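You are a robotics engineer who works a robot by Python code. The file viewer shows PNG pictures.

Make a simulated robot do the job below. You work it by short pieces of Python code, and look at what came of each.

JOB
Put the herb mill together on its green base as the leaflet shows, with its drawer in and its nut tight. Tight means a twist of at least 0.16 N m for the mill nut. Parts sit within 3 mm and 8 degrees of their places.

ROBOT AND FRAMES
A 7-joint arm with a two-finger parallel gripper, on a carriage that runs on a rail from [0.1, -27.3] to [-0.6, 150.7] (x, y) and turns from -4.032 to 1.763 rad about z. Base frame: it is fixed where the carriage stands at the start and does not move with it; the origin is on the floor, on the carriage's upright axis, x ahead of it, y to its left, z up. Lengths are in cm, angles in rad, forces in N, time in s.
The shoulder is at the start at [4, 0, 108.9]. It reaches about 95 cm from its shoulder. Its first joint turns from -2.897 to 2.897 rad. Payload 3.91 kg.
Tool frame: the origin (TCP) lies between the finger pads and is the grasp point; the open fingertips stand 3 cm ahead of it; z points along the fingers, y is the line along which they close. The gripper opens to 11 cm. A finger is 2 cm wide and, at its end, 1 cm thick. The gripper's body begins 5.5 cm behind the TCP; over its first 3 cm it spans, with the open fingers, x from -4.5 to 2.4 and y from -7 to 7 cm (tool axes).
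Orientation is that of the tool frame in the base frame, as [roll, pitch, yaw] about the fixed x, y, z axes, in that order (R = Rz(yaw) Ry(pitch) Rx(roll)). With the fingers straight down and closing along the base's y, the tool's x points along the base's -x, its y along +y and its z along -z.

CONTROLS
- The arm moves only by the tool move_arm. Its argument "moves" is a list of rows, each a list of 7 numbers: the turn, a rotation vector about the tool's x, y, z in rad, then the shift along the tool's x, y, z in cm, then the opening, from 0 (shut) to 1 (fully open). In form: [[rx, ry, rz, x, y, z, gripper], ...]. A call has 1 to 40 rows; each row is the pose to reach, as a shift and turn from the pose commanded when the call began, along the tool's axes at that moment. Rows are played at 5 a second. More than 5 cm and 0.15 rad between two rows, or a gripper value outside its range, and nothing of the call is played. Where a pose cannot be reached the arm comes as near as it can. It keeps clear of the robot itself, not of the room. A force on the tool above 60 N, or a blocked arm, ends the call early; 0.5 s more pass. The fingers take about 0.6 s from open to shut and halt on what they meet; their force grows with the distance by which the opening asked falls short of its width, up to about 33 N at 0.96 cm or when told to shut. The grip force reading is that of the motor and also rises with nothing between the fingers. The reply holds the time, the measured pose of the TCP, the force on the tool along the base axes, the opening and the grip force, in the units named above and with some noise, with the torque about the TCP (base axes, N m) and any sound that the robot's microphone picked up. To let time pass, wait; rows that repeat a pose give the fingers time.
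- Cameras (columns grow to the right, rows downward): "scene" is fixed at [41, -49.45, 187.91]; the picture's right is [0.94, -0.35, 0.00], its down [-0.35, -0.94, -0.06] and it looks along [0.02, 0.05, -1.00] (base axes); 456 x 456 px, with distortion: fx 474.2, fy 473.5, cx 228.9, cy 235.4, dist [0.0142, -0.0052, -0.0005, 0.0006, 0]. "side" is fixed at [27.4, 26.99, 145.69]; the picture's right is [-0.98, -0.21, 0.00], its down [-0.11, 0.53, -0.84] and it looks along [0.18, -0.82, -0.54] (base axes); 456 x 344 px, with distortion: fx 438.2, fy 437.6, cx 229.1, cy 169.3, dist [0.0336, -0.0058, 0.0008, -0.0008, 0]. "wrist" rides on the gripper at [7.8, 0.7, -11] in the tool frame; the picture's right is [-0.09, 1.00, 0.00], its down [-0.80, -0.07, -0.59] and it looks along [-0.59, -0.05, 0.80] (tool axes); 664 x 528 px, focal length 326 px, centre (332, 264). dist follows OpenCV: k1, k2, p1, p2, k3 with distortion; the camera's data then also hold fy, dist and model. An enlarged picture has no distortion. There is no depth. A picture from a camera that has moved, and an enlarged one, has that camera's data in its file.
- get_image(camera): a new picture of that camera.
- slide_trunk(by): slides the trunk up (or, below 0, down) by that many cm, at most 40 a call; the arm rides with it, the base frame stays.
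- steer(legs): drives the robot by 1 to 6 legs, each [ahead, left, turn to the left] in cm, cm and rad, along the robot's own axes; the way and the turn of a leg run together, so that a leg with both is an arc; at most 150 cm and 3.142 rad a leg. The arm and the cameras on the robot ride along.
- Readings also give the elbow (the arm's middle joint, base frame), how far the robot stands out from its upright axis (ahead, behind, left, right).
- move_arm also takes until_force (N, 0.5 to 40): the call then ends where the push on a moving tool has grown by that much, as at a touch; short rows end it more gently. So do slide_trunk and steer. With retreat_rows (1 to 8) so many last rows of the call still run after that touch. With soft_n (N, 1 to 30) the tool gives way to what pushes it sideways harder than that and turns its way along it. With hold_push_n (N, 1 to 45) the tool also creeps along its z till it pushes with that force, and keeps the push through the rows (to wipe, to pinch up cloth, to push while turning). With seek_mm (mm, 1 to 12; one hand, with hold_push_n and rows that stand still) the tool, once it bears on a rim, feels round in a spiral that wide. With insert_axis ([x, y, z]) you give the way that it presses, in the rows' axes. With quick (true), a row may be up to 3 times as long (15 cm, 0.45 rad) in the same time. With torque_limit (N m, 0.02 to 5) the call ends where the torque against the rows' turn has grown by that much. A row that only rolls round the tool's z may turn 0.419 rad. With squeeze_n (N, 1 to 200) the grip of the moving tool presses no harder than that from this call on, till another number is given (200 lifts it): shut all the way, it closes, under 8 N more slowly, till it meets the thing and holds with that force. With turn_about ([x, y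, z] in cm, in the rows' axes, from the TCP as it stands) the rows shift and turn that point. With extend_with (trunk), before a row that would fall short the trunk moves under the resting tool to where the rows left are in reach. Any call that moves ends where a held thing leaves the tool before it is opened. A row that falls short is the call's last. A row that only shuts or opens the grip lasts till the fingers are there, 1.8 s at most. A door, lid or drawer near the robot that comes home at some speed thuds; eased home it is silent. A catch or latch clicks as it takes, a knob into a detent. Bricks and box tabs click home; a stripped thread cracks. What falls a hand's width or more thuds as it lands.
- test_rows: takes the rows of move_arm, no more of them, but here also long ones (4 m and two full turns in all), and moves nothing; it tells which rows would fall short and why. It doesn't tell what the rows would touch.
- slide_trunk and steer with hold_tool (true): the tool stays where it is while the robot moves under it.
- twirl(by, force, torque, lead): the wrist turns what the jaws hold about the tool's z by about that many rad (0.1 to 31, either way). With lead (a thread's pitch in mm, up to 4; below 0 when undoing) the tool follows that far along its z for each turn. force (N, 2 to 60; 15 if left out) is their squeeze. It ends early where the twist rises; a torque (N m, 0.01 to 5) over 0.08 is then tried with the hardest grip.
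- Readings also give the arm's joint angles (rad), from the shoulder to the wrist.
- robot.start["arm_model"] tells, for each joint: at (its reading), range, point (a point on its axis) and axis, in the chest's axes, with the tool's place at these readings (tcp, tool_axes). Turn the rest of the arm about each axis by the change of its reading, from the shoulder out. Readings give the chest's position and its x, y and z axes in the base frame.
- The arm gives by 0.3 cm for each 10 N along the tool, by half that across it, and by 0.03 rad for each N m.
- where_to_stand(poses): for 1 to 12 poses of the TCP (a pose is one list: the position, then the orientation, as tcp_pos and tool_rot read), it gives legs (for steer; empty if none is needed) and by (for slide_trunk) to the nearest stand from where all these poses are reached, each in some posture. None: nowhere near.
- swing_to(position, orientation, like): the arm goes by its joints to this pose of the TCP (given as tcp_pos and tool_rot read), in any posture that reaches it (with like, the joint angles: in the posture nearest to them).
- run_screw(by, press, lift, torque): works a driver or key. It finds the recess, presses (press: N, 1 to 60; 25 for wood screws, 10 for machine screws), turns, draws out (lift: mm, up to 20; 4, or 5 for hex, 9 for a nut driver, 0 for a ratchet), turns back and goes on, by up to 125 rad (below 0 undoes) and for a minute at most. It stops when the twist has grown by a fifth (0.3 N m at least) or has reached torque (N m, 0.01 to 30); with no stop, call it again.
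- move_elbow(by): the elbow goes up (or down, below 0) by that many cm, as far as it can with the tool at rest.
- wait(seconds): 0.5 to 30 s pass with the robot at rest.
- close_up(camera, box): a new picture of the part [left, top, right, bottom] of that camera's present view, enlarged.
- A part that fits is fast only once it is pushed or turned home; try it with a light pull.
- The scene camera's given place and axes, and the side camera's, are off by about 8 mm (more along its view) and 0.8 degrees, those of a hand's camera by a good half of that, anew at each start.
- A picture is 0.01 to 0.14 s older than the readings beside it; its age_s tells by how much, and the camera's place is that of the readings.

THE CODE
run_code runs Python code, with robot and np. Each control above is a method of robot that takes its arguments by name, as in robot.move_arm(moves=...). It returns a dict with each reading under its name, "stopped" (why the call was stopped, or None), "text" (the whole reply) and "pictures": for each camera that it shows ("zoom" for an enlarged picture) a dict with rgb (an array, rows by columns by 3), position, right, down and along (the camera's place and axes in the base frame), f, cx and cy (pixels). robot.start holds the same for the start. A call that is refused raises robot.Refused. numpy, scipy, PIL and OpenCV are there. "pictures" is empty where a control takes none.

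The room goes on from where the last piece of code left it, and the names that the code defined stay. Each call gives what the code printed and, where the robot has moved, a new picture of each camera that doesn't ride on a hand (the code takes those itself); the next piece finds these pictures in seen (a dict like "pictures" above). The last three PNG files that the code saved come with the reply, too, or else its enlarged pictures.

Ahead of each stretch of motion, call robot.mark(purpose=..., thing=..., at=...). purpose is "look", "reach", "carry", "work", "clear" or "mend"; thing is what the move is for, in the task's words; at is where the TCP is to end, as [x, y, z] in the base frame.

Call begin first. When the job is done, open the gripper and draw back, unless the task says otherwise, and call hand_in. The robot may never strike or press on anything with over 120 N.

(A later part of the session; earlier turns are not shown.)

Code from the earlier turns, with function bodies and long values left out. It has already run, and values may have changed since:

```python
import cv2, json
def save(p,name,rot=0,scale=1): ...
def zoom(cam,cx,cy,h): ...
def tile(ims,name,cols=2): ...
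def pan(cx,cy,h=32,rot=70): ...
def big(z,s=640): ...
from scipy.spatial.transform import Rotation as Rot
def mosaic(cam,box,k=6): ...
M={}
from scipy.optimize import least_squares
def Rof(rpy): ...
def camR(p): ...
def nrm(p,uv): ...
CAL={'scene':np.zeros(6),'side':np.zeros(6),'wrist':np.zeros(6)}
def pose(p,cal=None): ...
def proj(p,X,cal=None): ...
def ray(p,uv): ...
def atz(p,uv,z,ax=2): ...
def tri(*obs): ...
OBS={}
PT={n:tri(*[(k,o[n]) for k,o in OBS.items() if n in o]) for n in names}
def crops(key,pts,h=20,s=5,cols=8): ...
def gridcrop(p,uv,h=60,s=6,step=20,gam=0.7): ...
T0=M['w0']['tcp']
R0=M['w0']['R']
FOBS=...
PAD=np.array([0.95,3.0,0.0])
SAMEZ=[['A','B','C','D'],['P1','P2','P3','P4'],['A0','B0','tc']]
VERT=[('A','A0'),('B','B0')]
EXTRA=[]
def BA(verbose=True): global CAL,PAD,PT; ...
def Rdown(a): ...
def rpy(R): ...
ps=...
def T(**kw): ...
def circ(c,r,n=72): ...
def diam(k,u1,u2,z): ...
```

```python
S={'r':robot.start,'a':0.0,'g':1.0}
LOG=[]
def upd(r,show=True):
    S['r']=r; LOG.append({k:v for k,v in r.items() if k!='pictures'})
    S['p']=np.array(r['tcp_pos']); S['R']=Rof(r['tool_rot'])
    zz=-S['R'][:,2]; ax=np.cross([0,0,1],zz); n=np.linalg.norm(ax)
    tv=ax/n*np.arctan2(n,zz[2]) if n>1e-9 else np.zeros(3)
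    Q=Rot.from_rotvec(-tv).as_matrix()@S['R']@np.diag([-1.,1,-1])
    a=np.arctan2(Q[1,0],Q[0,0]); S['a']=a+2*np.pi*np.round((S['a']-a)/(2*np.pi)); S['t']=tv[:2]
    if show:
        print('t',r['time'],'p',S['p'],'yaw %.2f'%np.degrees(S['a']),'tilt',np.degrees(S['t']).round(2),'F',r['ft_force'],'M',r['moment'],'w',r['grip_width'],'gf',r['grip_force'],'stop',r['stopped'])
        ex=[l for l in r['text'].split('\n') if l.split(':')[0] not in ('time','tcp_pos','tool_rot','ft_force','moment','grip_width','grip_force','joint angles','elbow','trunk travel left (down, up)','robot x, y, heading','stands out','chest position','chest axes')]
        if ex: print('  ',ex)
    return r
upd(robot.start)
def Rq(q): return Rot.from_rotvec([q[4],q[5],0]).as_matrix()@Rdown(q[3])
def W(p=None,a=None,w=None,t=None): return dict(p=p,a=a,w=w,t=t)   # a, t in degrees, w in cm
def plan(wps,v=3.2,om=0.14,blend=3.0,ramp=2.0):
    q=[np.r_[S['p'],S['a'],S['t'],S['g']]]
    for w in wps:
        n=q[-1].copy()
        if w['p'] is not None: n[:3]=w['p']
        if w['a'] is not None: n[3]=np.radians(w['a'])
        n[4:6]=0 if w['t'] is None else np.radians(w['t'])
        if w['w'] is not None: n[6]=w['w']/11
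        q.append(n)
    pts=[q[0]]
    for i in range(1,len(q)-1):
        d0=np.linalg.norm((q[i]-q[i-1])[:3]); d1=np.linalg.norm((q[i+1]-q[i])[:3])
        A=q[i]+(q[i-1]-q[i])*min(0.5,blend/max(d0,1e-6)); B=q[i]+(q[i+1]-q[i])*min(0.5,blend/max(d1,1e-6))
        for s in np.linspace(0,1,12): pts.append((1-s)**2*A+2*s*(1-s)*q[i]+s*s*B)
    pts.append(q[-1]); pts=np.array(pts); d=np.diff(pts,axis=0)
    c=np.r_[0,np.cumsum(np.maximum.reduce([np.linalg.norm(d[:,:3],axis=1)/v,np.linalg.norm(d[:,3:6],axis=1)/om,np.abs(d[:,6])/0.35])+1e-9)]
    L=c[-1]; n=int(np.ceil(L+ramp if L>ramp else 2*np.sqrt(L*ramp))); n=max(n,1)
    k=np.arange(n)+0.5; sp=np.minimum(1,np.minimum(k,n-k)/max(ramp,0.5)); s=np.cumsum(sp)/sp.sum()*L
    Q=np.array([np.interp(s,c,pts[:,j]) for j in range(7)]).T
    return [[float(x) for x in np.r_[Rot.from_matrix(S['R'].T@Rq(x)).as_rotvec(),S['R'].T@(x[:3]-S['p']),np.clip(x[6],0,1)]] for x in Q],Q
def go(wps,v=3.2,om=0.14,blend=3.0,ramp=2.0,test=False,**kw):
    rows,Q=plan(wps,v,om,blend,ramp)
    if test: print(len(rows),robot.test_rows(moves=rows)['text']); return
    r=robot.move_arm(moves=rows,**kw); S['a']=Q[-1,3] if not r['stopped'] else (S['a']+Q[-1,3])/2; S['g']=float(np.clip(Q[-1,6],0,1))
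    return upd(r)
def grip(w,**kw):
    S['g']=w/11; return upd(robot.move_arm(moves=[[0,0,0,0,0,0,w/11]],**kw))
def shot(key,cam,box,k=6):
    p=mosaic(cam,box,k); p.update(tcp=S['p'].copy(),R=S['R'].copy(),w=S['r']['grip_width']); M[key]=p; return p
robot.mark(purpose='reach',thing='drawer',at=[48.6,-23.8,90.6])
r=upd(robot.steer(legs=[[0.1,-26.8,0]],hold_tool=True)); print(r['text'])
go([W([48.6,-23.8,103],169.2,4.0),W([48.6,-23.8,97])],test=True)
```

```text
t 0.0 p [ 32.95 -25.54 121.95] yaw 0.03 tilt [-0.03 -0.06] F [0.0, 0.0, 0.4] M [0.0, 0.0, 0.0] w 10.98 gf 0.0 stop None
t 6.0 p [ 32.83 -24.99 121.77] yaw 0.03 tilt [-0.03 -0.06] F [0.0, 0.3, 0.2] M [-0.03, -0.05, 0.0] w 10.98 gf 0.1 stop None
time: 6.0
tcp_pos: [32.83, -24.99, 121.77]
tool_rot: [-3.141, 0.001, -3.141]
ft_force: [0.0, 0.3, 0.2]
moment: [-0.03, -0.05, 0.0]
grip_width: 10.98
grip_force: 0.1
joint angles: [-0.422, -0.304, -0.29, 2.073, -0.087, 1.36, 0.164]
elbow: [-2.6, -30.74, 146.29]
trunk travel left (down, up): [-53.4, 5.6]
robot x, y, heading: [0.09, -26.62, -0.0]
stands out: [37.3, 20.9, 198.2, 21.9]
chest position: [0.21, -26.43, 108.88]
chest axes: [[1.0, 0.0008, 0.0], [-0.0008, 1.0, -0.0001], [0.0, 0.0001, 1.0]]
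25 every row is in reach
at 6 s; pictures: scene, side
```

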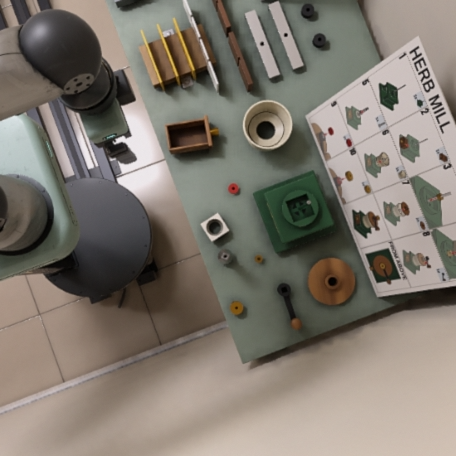

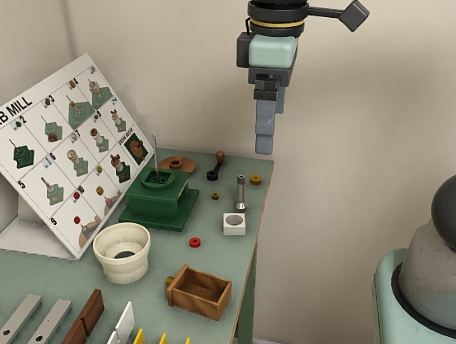

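```python
shot('w1','wrist',[10,120,560,330],4)
def track(k0,k1,pts,guess,h=14,srch=25):
    g0=cv2.cvtColor(M[k0]['rgb'],cv2.COLOR_RGB2GRAY).astype(np.float32); g1=cv2.cvtColor(M[k1]['rgb'],cv2.COLOR_RGB2GRAY).astype(np.float32); out={}
    for n,uv in pts.items():
        t=cv2.getRectSubPix(g0,(2*h+1,2*h+1),tuple(map(float,uv))); g=guess[n]
        w=cv2.getRectSubPix(g1,(2*(h+srch)+1,)*2,tuple(map(float,g)))
        c=cv2.matchTemplate(w,t,cv2.TM_CCOEFF_NORMED); _,mx,_,(x,y)=cv2.minMaxLoc(c)
        if mx<0.8 or min(x,y)<1 or max(x,y)>=2*srch: continue
        dx=0.5*(c[y,x-1]-c[y,x+1])/(c[y,x-1]-2*c[y,x]+c[y,x+1]); dy=0.5*(c[y-1,x]-c[y+1,x])/(c[y-1,x]-2*c[y,x]+c[y+1,x])
        out[n]=(g[0]+x+dx-srch,g[1]+y+dy-srch)
    return out
OBS['w1']=track('w0','w1',OBS['w0'],{n:proj(M['w1'],PT[n]) for n in OBS['w0']})
print({n:(np.array(u)-proj(M['w1'],PT[n])).round(1) for n,u in OBS['w1'].items()})
print(S['R'].T@(M['w1']['position']-S['p']))
go([W([48.6,-23.8,104],169.2,4.0),W([48.6,-23.8,98])])
print(S['r']['joint angles'])
shot('w2','wrist',[0,0,664,340],3); save(M['w2'],'a.png')
print(S['R'].T@(M['w2']['position']-S['p']))
print({n:proj(M['w2'],PT[n]).round(0) for n in PT})
```

```text
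{'nut': array([1.9, 1. ]), 'spacer': array([1.3, 0.7]), 'washer': array([-0. ,  0.9]), 'spindle': array([1.4, 0.7]), 'crank': array([1.1, 0.9]), 'D': array([1.6, 1.1]), 'A': array([0.8, 1.6]), 'B': array([1.1, 0.3]), 'C': array([0.8, 1.3]), 'A0': array([0.5, 2. ]), 'B0': array([0.4, 2.2]), 'P1': array([1.8, 1. ]), 'P2': array([-0.3,  0.3]), 'tc': array([4.1, 1. ])}
[  7.779   0.488 -11.158]
t 11.5 p [ 48.63 -23.93  98.09] yaw 169.17 tilt [-0.07  0.13] F [0.4, 0.0, -0.1] M [-0.01, 0.01, 0.0] w 3.9 gf 0.1 stop None
   ["joints allow a turn about the tool's z of: [6.283, -1.047]"]
[-0.251, 0.391, -0.232, 2.025, 0.133, 0.744, -3.014]
[  7.76    0.779 -11.024]
{'A': array([1755.,  717.]), 'A0': array([1704.,  673.]), 'B': array([1741.,  573.]), 'B0': array([1686.,  536.]), 'C': array([1965.,  483.]), 'D': array([1956.,  644.]), 'P1': array([2764., -510.]), 'P2': array([ 3269., -1547.]), 'P3': array([ 4305., -2028.]), 'P4': array([3430., -746.]), 'crank': array([3180., -199.]), 'lid': array([ 4679., -1798.]), 'nut': array([2703.,  466.]), 'rod': array([-17375.,   9148.]), 'spacer': array([2439.,  160.]), 'spindle': array([2561.,  691.]), 'tc': array([3144.,  428.]), 'washer': array([1543.,  386.])}
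at 12 s; pictures: scene, side, a.png
```

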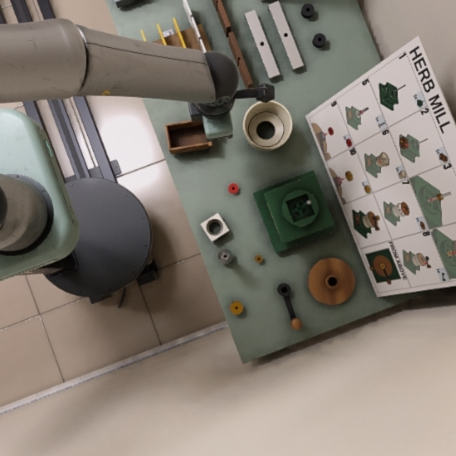

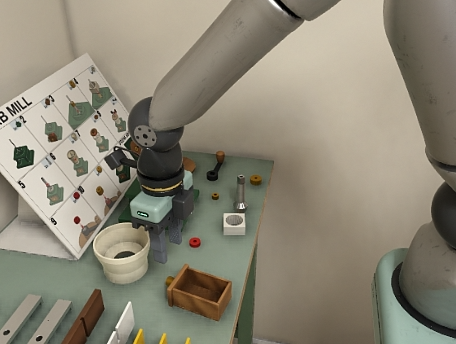

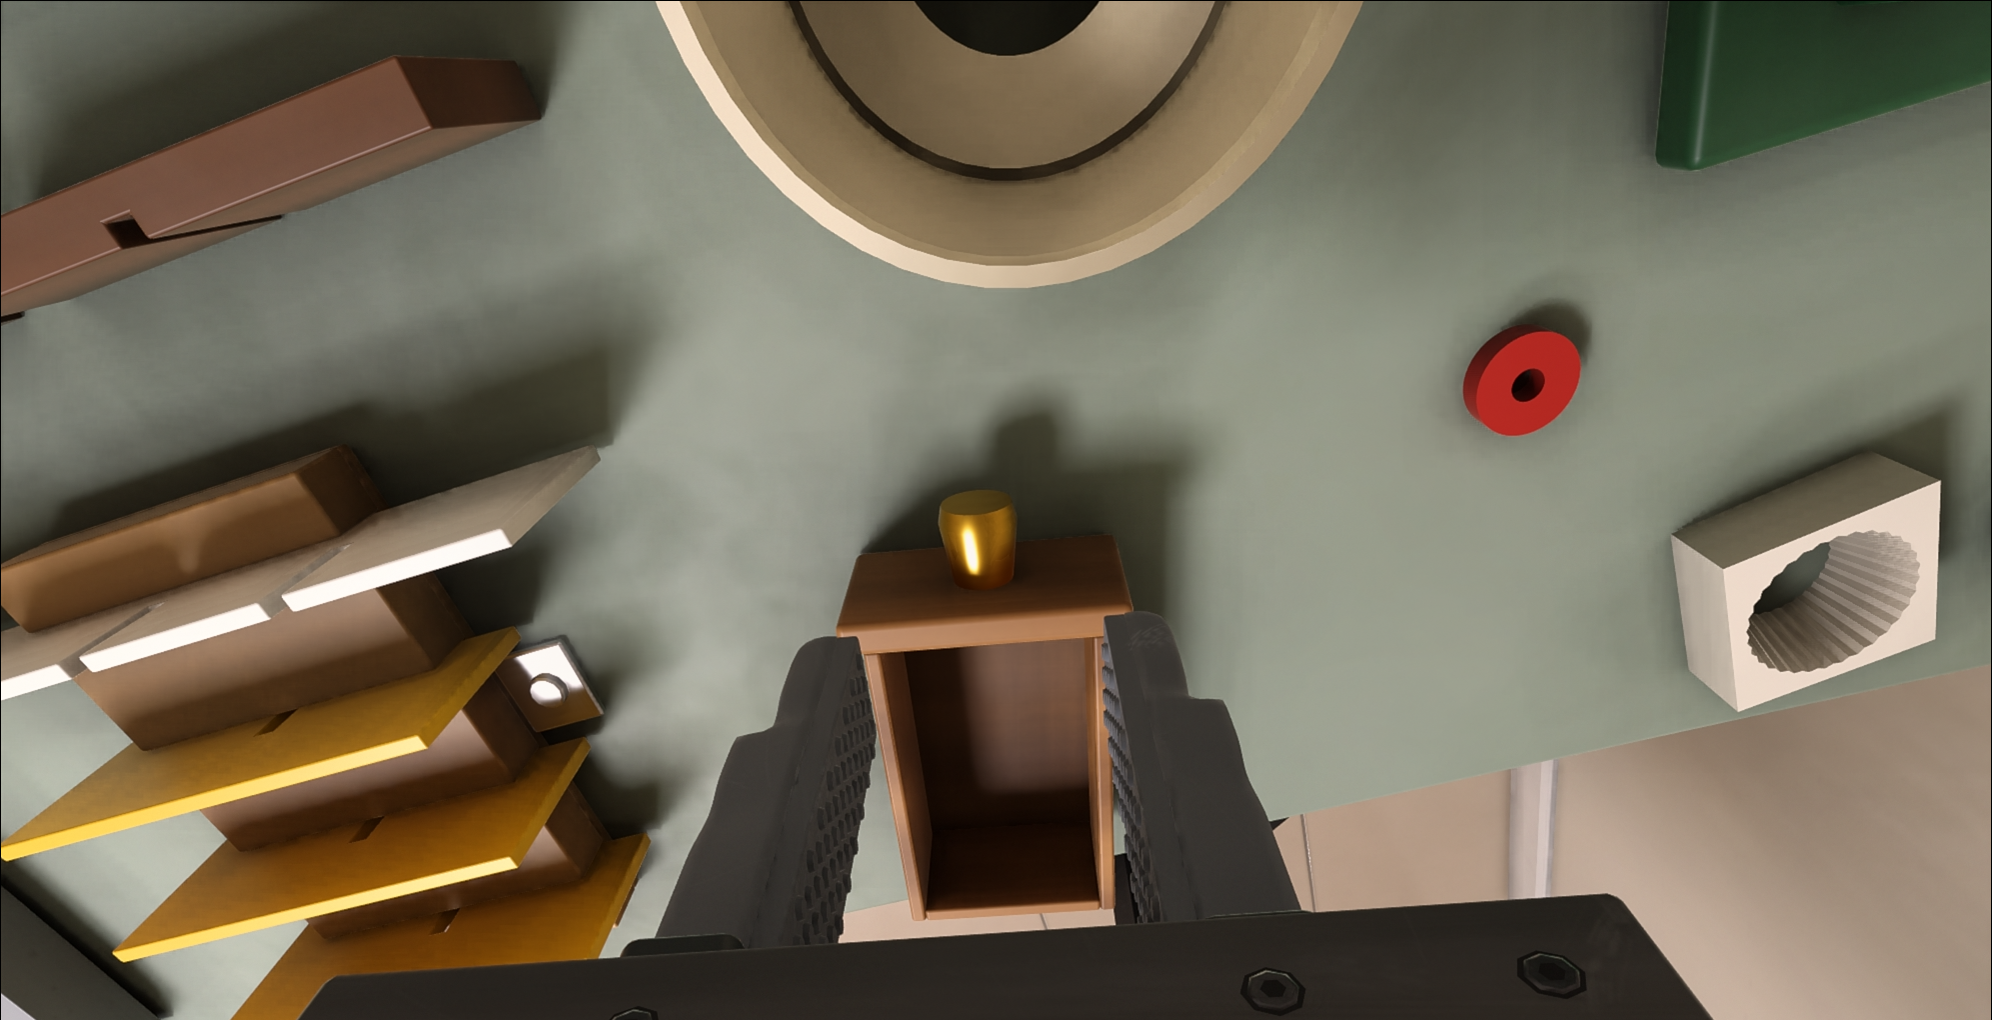

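```python
NEW={'w2':dict(washer=(1528,385),B=(1724,569),B0=(1672,535),A=(1739,712),A0=(1689,669),C=(1941,481),D=(1935,639),ws1=(504,529),ws2=(511,546),bs1=(395,56),bs2=(430,128),bs3=(541,118),pin=(546,691),ys=(518,868)),
'w0':dict(ws1=(1597,498),ws2=(1594,489),bs1=(1534,627),bs2=(1531,609),bs3=(1518,546),pin=(1696,293),ys=(1733,303)),
'sd0':dict(ws1=(297,1805),ws2=(310,1807),bs1=(96,1729),bs2=(128,1734),bs3=(153,1849)),
'sc0':dict(ws1=(411,21),ws2=(399,27),bs1=(616,33),bs2=(589,45),bs3=(586,74),pin=(223,11))}
shot('sd2','side',[125,170,215,275])
tile(sum([crops(k,NEW[k]) for k in NEW],[])+crops('w2',dict(fl=(858,637),fr=(1105,616))),'a.png',8)
save(M['sd2'],'b.png')
for k in('w0','w1','w2'): print((M[k]['R'].T@camR(M[k])).round(4).tolist())
for q in [(1,-1.95,3),(-1,-1.95,3),(1,1.95,3),(-1,1.95,3)]:
    print(q,proj(M['w2'],S['p']+S['R']@q),proj(M['sd2'],S['p']+S['R']@q))
```

```text
[[-0.0897, -0.8016, -0.5911], [0.996, -0.0719, -0.0536], [0.0004, -0.5936, 0.8048]]
[[-0.0886, -0.8009, -0.5922], [0.9961, -0.072, -0.0517], [-0.0012, -0.5945, 0.8041]]
[[-0.0877, -0.7997, -0.594], [0.9961, -0.0683, -0.055], [0.0034, -0.5965, 0.8026]]
(1, -1.95, 3) [855.159 620.901] [189.024 534.679]
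(-1, -1.95, 3) [875.072 725.509] [253.4   555.242]
(1, 1.95, 3) [1097.328  601.747] [260.737 444.888]
(-1, 1.95, 3) [1100.468  709.065] [323.109 463.799]
at 12 s; pictures: a.png, b.png
```

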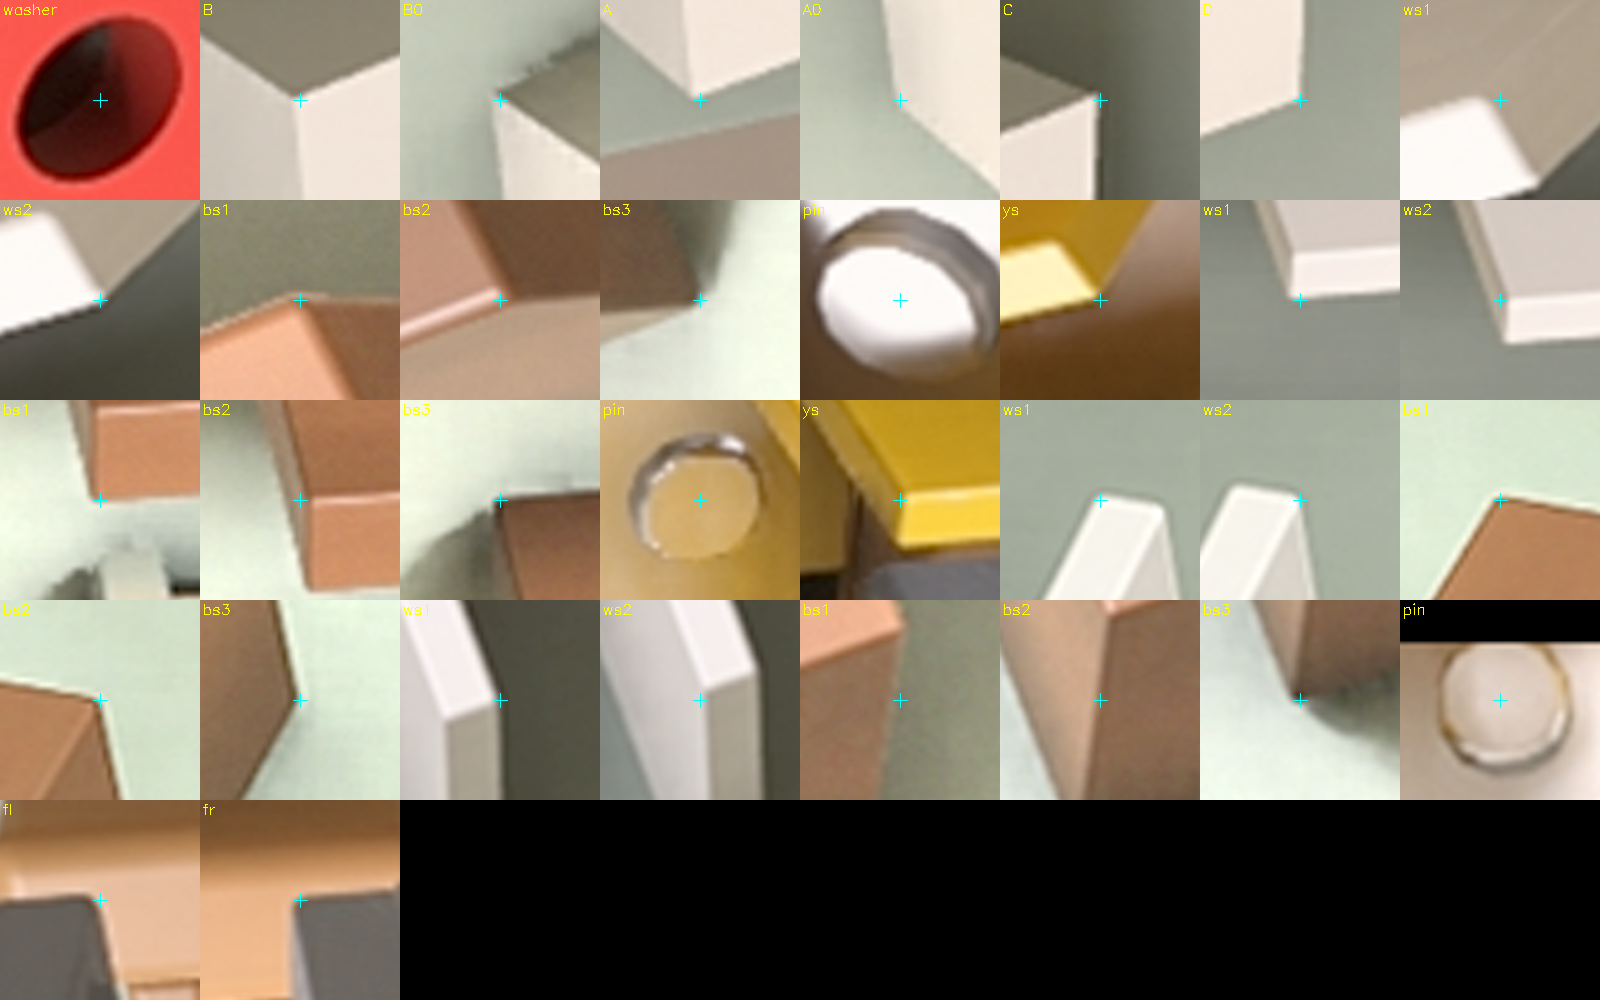

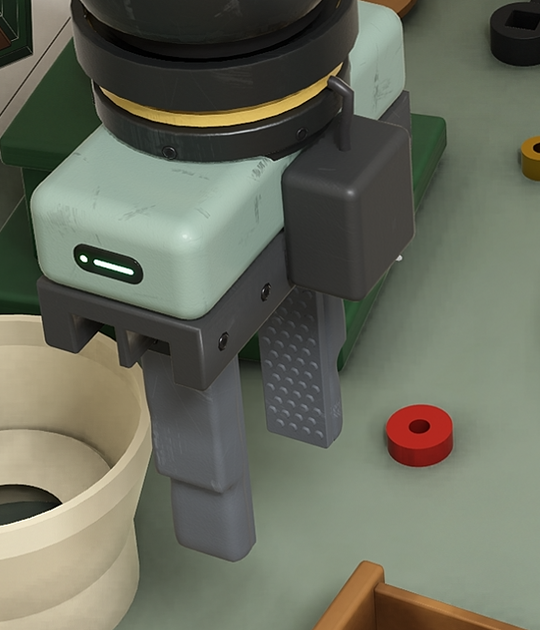

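```python
NEW={'w2':dict(washer=(1527.8,384.8),B=(1723,568.3),B0=(1671,534),A=(1737.7,711.3),A0=(1688,670),C=(1940.3,479.7),D=(1935,638.7),ws1=(501,528),ws2=(511.3,545.7),bs1=(395,56.5),bs2=(431.5,128),bs3=(541,118.5),pin=(546,693.3),ys=(518,866.7)),
'w0':dict(ws1=(1595,497.5),ws2=(1594.5,489),bs1=(1532.3,627.3),bs2=(1532,608.7),bs3=(1517,546),pin=(1696,294.5),ys=(1733,302)),
'sd0':dict(ws1=(296,1803.5),ws2=(309.5,1806),bs1=(95.5,1728),bs2=(127.5,1733.5),bs3=(152.5,1849)),
'sc0':dict(ws1=(409.5,21),ws2=(400,25),bs1=(616.5,18.5),bs2=(590.5,28),bs3=(585,74),pin=(223.5,9.5))}
for k in NEW: OBS.setdefault(k,{}).update(NEW[k])
RTC=camR(dict(right=[-0.0891,0.996,0],down=[-0.801,-0.0717,-0.5944],along=[-0.592,-0.053,0.8042])); TTC=np.array([7.82,0.70,-11.03])
def toolof(p):
    R=camR(p)@RTC.T; return np.array(p['position'])-R@TTC,R
for k,ks in dict(w0=['w0','sd0','sc0'],w1=['w1'],w2=['w2','sd2']).items():
    for kk in ks: M[kk]['tcp'],M[kk]['R']=toolof(M[k])
FOBS+=[('w2',(1,-1),(857.3,635.7)),('w2',(1,1),(1103.3,615.5)),('sd2',(1,1),(267,431)),('sd2',(-1,1),(328,449))]
SAMEZ+=[['A0','bs3'],['ws1','ws2'],['bs1','bs2']]; VERT+=[('bs2','bs3')]
BA()
_upd=upd; DIF=[]
def upd(r,show=True):
    p=robot.get_image(camera='wrist')['pictures']['wrist']; t,R=toolof(p); p['cam']='wrist'; S['img']=p
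    DIF.append(np.r_[R.T@(np.array(r['tcp_pos'])-t),Rot.from_matrix(R.T@Rof(r['tool_rot'])).as_rotvec()])
    r=dict(r); r['tcp_pos']=t.tolist(); r['tool_rot']=rpy(R); return _upd(r,show)
upd(S['r']);
```

```text
rms 0.5920877679074855 pad [0.986 3.006 0.078]
scene [ 0.084  0.126 -0.271] [-0.589  0.432  0.304]
side [ 0.161 -0.003 -0.411] [ 0.285 -0.042 -0.294]
wrist [ 0.167  0.092 -0.6  ] [ 0.627  0.032 -0.012]
A [ 38.563 -41.111  88.151] [0.035 0.025 0.061]
A0 [ 38.559 -41.106  85.953] [0.036 0.026 0.063]
B [ 42.86  -40.164  88.144] [0.034 0.023 0.062]
B0 [ 42.862 -40.163  85.958] [0.035 0.024 0.064]
C [ 43.806 -44.463  88.152] [0.042 0.027 0.062]
D [ 39.504 -45.4    88.151] [0.043 0.029 0.062]
P1 [ 56.085 -43.356  94.528] [0.045 0.039 0.07 ]
P2 [ 60.612 -43.323  94.53 ] [0.048 0.044 0.071]
P3 [ 60.646 -47.847  94.524] [0.055 0.049 0.072]
P4 [ 56.106 -47.866  94.53 ] [0.053 0.045 0.071]
bs1 [ 59.192 -17.446  90.63 ] [0.026 0.034 0.063]
bs2 [ 58.236 -17.446  90.631] [0.025 0.032 0.063]
bs3 [ 58.241 -17.441  85.958] [0.025 0.032 0.064]
crank [ 50.301 -60.291  87.392] [0.073 0.05  0.084]
lid [ 60.419 -62.235  87.873] [0.083 0.06  0.098]
nut [ 39.488 -60.353  87.567] [0.069 0.052 0.079]
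pin [ 46.68  -10.819  86.501] [0.033 0.03  0.077]
rod [ 58.338 -45.585 104.996] [0.052 0.056 0.075]
spacer [ 47.598 -52.308  86.971] [0.059 0.041 0.079]
spindle [ 41.117 -49.349  94.834] [0.049 0.038 0.071]
tc [ 36.53  -72.085  85.887] [0.089 0.069 0.078]
washer [ 47.856 -36.234  86.756] [0.03  0.023 0.067]
ws1 [ 52.288 -15.385  91.633] [0.026 0.026 0.061]
ws2 [ 51.921 -15.392  91.632] [0.026 0.025 0.06 ]
ys [ 44.69  -11.021  91.604] [0.035 0.028 0.069]
[('w1', 'tc', array([-3., -0.]))]
t 11.5 p [ 48.535 -23.964  98.106] yaw 169.26 tilt [0.16 0.22] F [0.4, 0.0, -0.1] M [-0.01, 0.01, 0.0] w 3.9 gf 0.1 stop None
   ["joints allow a turn about the tool's z of: [6.283, -1.047]"]
at 12 s; pictures: none, as the robot has not moved
```

```python
ZT=85.95
print('drawer rear top corners', T(sc0=(89,268),sd0=(833,1821),w0=(1495,137)), T(sc0=(112,421),sd0=(909,1687),w0=(1324,120)))
print('front plate top', T(sc0=(334,213),sd0=(538,1733)), T(sc0=(362,392),sd0=(642,1583)))
print('knob end',T(sc0=(411.5,306),w2=(977,502)))
print('plate outer top corners',T(sc0=(344,211),w2=(837,630),w0=(1463,385)),T(sc0=(372,391),w2=(1133,606),w0=(1286,370)))
def box(c,a,x,y,z):
    R=Rot.from_euler('z',a,degrees=True).as_matrix(); L=[]
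    for zz in z: L.append([(x[0],y[0],zz),(x[1],y[0],zz),(x[1],y[1],zz),(x[0],y[1],zz),(x[0],y[0],zz)])
    for xx in x:
        for yy in y: L.append([(xx,yy,z[0]),(xx,yy,z[1])])
    return [np.array(l)@R.T+c for l in L]
def overlay(p,lines,pad=40,size=700,gam=0.75):
    p=M[p] if isinstance(p,str) else p
    U=[proj(p,l) for l in lines]; A=np.vstack(U); H_,W_=p['rgb'].shape[:2]
    lo=np.maximum(A.min(0)-pad,0); hi=np.minimum(A.max(0)+pad,[W_,H_]); s=size/(hi-lo).max()
    c=cv2.warpAffine(p['rgb'],np.array([[s,0,-lo[0]*s],[0,s,-lo[1]*s]]),(size,size),flags=cv2.INTER_CUBIC)
    c=(255*(c/255)**gam).astype(np.uint8)
    for u in U: cv2.polylines(c,[np.round((u-lo)*s*16).astype(np.int32)],False,(0,255,255),1,cv2.LINE_AA,4)
    return c
def drawer(c,a):  # origin: bottom middle of the front's outer face; x along the knob
    R=Rot.from_euler('z',a,degrees=True).as_matrix(); t=np.linspace(0,2*np.pi,37)
    return box(c,a,(-0.7,0),(-3.25,3.25),(0,4.2))+box(c,a,(-9.0,-0.7),(-2.75,2.75),(0,3.9))+[np.c_[0*t+1.8,0.8*np.cos(t),2.2+0.8*np.sin(t)]@R.T+c]
L=drawer([47.32,-23.5,ZT],-10.7)
tile([overlay(k,L) for k in('sc0','sd0','w0','w2')],'a.png')
BC=np.array([58.36,-45.6,ZT])
def base(c=BC,a=0.3): return box(c,a,(-7,7),(-7,7),(0,1.6))+box(c,a,(-4.9,4.9),(-4.9,4.9),(1.6,6.2))+box(c,a,(-5.5,5.5),(-5.5,5.5),(6.2,7.4))+box(c,a,(-4.9,-4.9),(-2.95,2.95),(1.6,6.2))+[circ(c+[0,0,8.6],3.6),np.array([c+[0,0,7.4],c+[0,0,19.05]])]
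tile([overlay(k,base(),size=800) for k in('sc0','sd0','w0','w1')],'b.png')
```

```text
drawer rear top corners [ 38.825 -19.096  90.108] [ 37.814 -24.504  89.88 ]
front plate top [ 47.529 -20.327  90.136] [ 46.331 -26.548  90.105]
knob end [ 49.144 -23.858  88.235]
plate outer top corners [ 47.898 -20.263  90.058] [ 46.655 -26.674  90.135]
at 12 s; pictures: a.png, b.png
```

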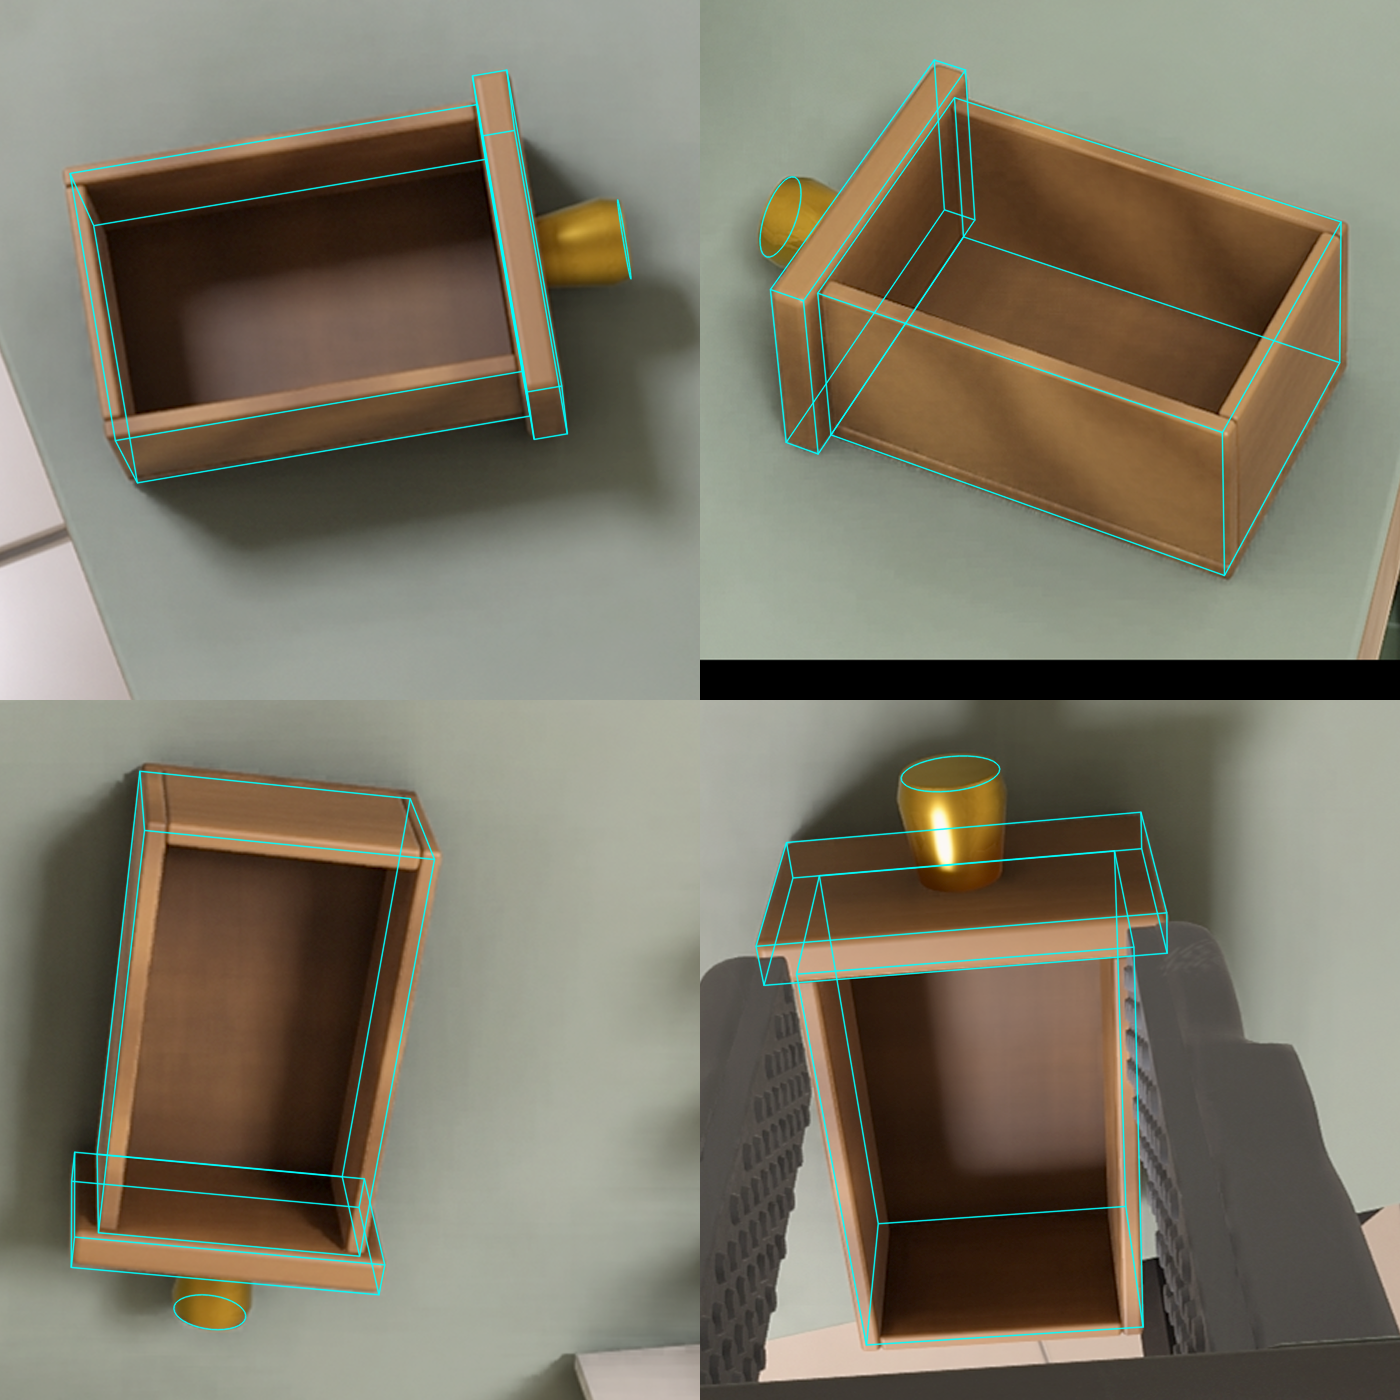

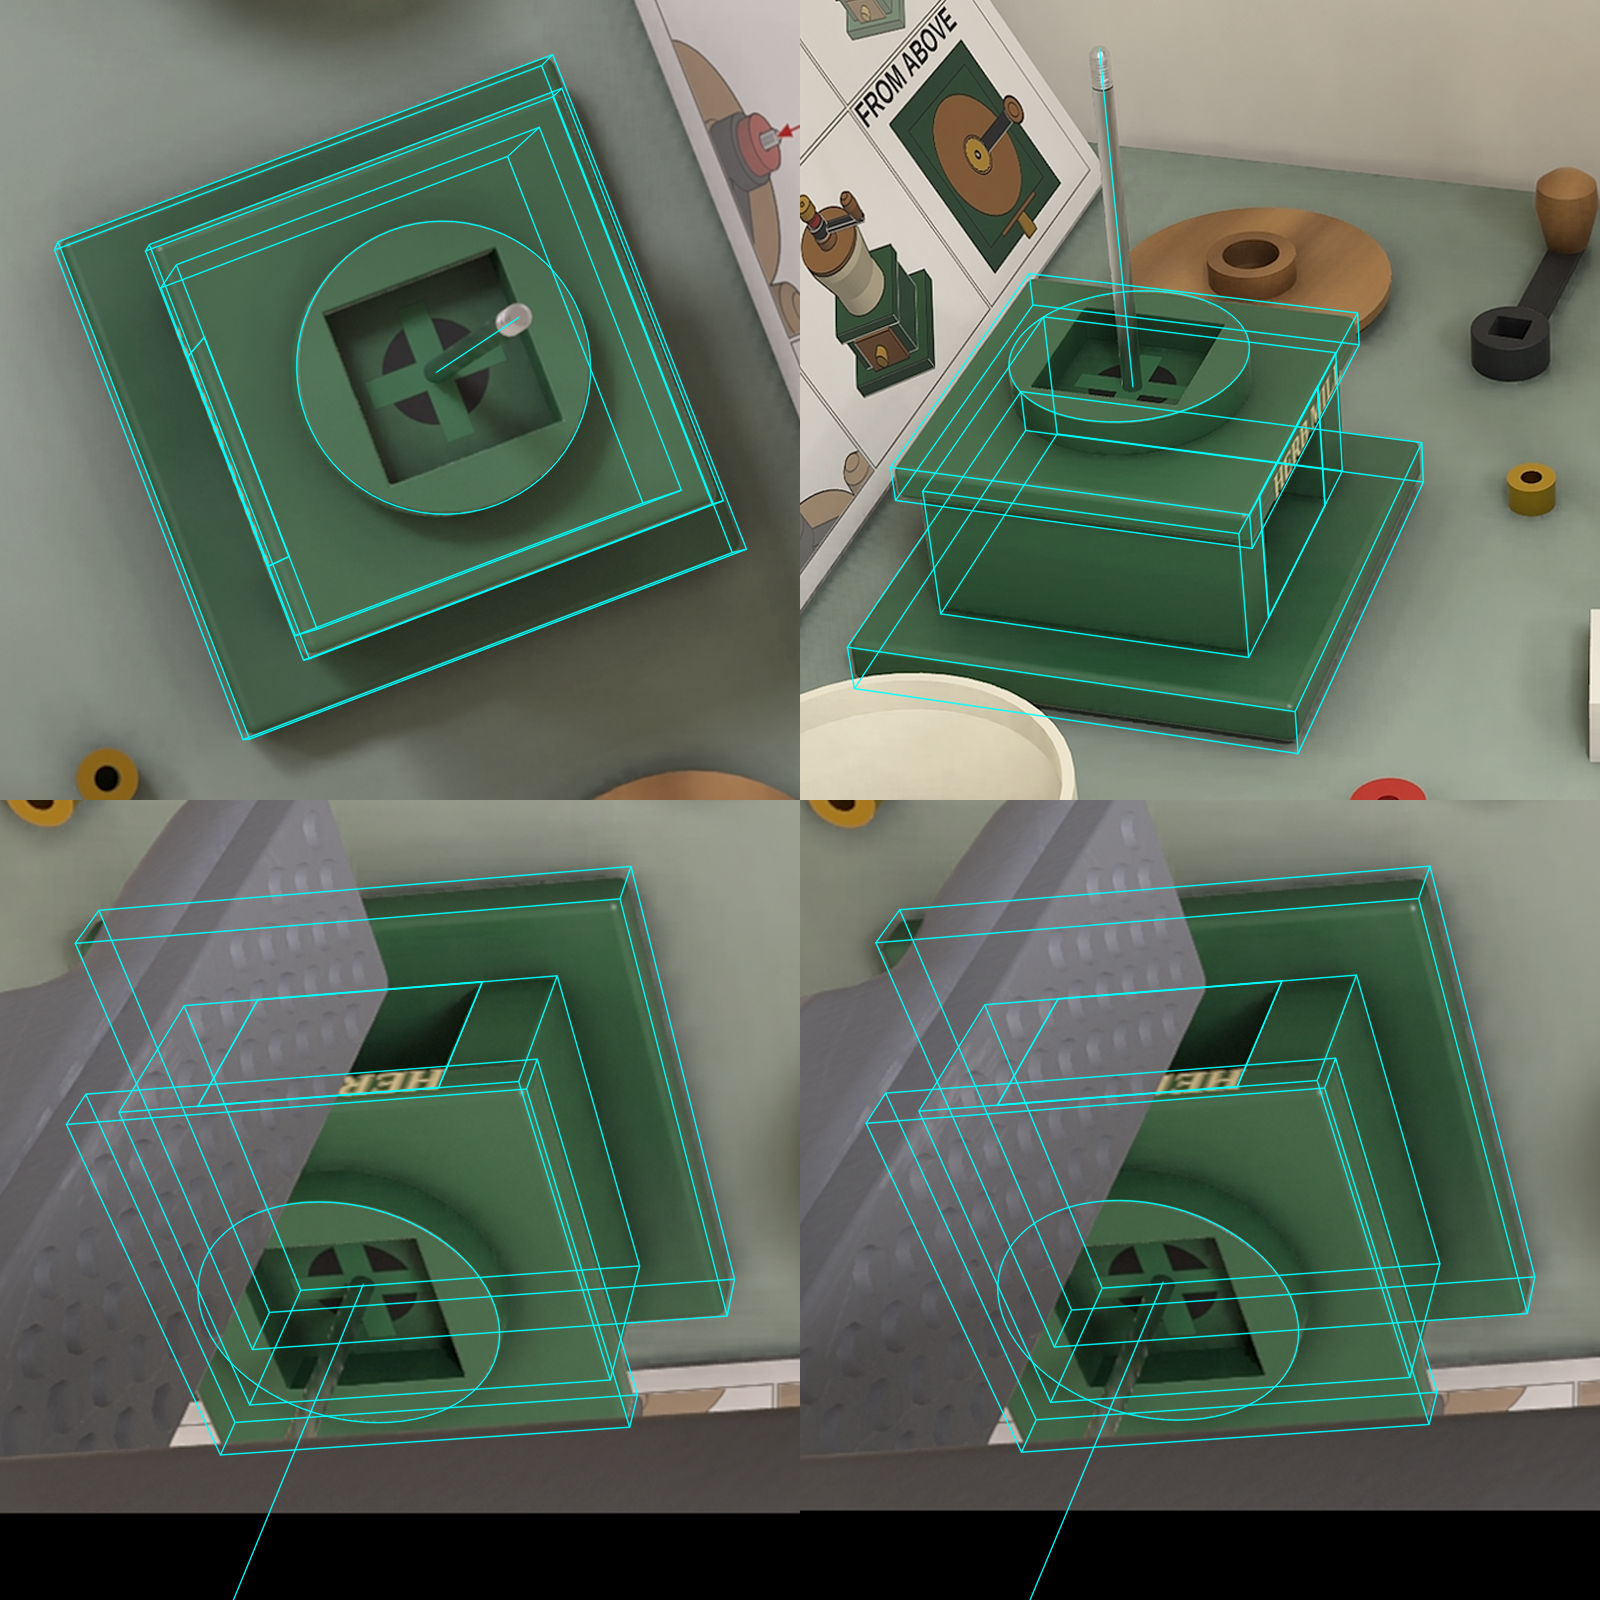

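```python
robot.mark(purpose='reach',thing='drawer',at=[48.65,-23.73,90.0])
go([W([48.65,-23.73,90.0],169.1)],v=2.2,test=True)
go([W([48.65,-23.73,90.0],169.1)],v=2.2)
if np.linalg.norm(S['p']-[48.65,-23.73,90.0])<0.2: grip(0)
shot('w3','wrist',[230,150,430,340],4)
shot('sd3','side',[135,215,245,330],5)
L=drawer([47.32,-23.46,ZT],-10.9)
tile([overlay(k,L,80) for k in('w3','sd3')],'a.png')
```

```text
6 every row is in reach
t 13.1 p [ 48.703 -23.819  89.962] yaw 169.32 tilt [-0.13 -0.25] F [-0.4, -0.3, -0.3] M [0.03, -0.02, 0.03] w 3.9 gf 0.0 stop None
   ["joints allow a turn about the tool's z of: [6.283, -1.047]"]
t 13.7 p [ 48.698 -23.819  89.929] yaw 169.32 tilt [-0.14 -0.27] F [0.1, 0.5, -1.1] M [0.01, -0.02, 0.01] w 1.61 gf 33.0 stop None
   ['mean force: [0.51, -0.01, -0.08]', "joints allow a turn about the tool's z of: [6.283, -1.047]"]
at 14 s; pictures: scene, side, a.png
```

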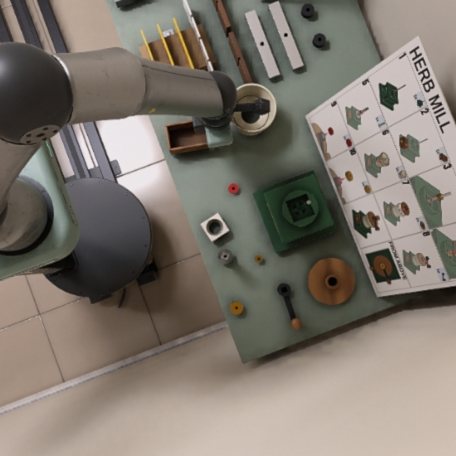

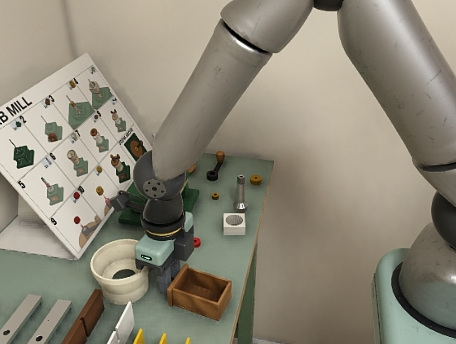

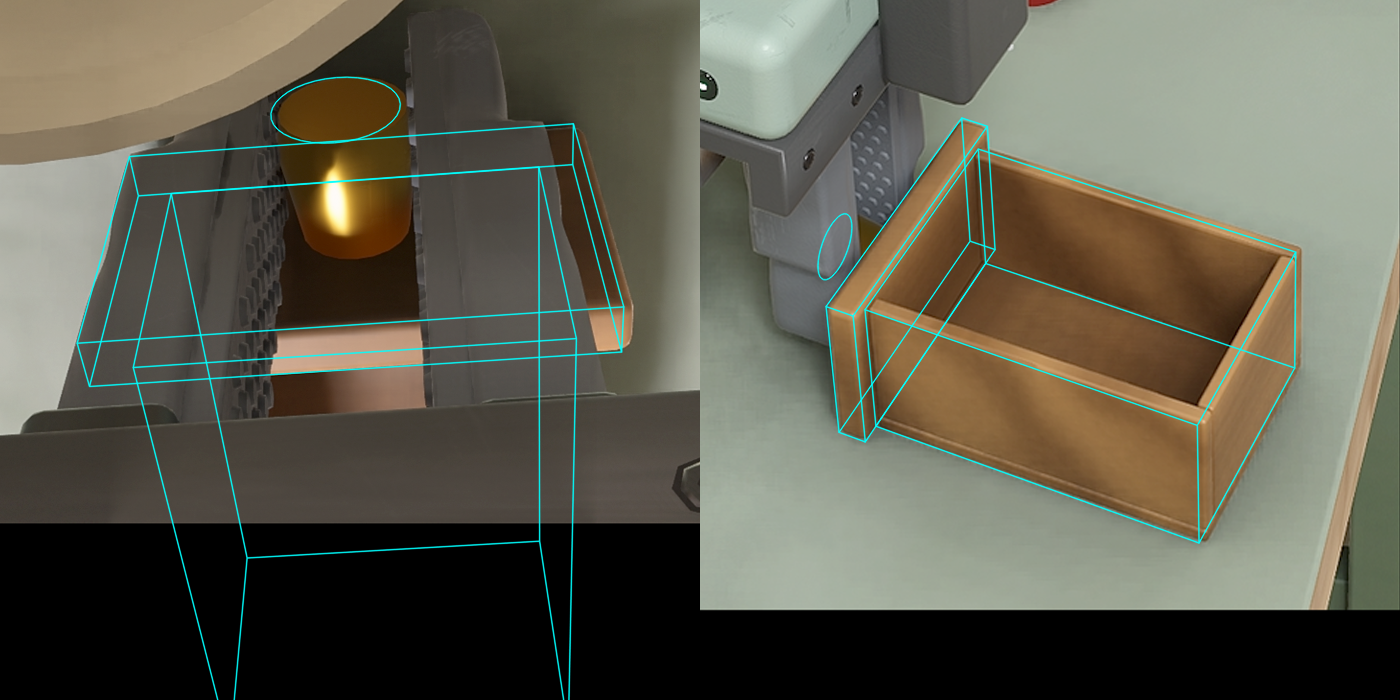

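```python
shot('sc3','scene',[150,80,400,370]); shot('sd3','side',[80,0,330,330])
tile([cv2.resize(M['sc0']['rgb'],None,fx=.5,fy=.5,interpolation=cv2.INTER_AREA),cv2.resize(M['sc3']['rgb'],None,fx=.5,fy=.5,interpolation=cv2.INTER_AREA)],'a.png')
save(M['sd3']['rgb'][1150:1980,0:950],'b.png')
o=track('sc0','sc3',OBS['sc0'],OBS['sc0']); print({n:(np.array(u)-OBS['sc0'][n]).round(1) for n,u in o.items()})
print(LOG[-2]['text']); print(LOG[-1]['text'])
```

```text
{'nut': array([-0., -0.]), 'spacer': array([ 0., -0.]), 'washer': array([ 0., -0.]), 'spindle': array([-0.,  0.]), 'lid': array([0.8, 1.1]), 'A': array([-0., -0.]), 'B': array([0., 0.]), 'C': array([-0.,  0.]), 'D': array([-0., -0.]), 'P1': array([0.1, 0.1]), 'P2': array([0. , 0.2]), 'P3': array([0.2, 0.1]), 'P4': array([0.2, 0.1]), 'tc': array([0.3, 0. ]), 'rod': array([0.1, 0. ])}
time: 13.1
tcp_pos: [48.82, -23.74, 90.03]
tool_rot: [3.139, -0.006, -0.188]
ft_force: [-0.4, -0.3, -0.3]
moment: [0.03, -0.02, 0.03]
grip_width: 3.9
grip_force: 0.0
joint angles: [0.005, 0.55, 0.08, 2.054, -0.087, 0.538, -2.815]
elbow: [27.14, -26.38, 139.35]
joints allow a turn about the tool's z of: [6.283, -1.047]
trunk travel left (down, up): [-53.4, 5.6]
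robot x, y, heading: [0.09, -26.63, -0.0]
stands out: [58.9, 20.9, 198.2, 21.9]
chest position: [0.13, -26.44, 108.97]
chest axes: [[1.0, 0.0008, 0.0], [-0.0008, 1.0, 0.0], [0.0, 0.0, 1.0]]
time: 13.7
tcp_pos: [48.81, -23.74, 89.99]
tool_rot: [3.139, -0.006, -0.188]
ft_force: [0.1, 0.5, -1.1]
mean force: [0.51, -0.01, -0.08]
moment: [0.01, -0.02, 0.01]
grip_width: 1.61
grip_force: 33.0
joint angles: [0.003, 0.55, 0.079, 2.056, -0.086, 0.536, -2.815]
elbow: [27.14, -26.38, 139.35]
joints allow a turn about the tool's z of: [6.283, -1.047]
trunk travel left (down, up): [-53.4, 5.6]
robot x, y, heading: [0.09, -26.63, -0.0]
stands out: [58.8, 20.9, 198.2, 21.9]
chest position: [0.13, -26.44, 108.96]
chest axes: [[1.0, 0.0008, 0.0], [-0.0008, 1.0, 0.0], [0.0, 0.0, 1.0]]
at 14 s; pictures: a.png, b.png
```

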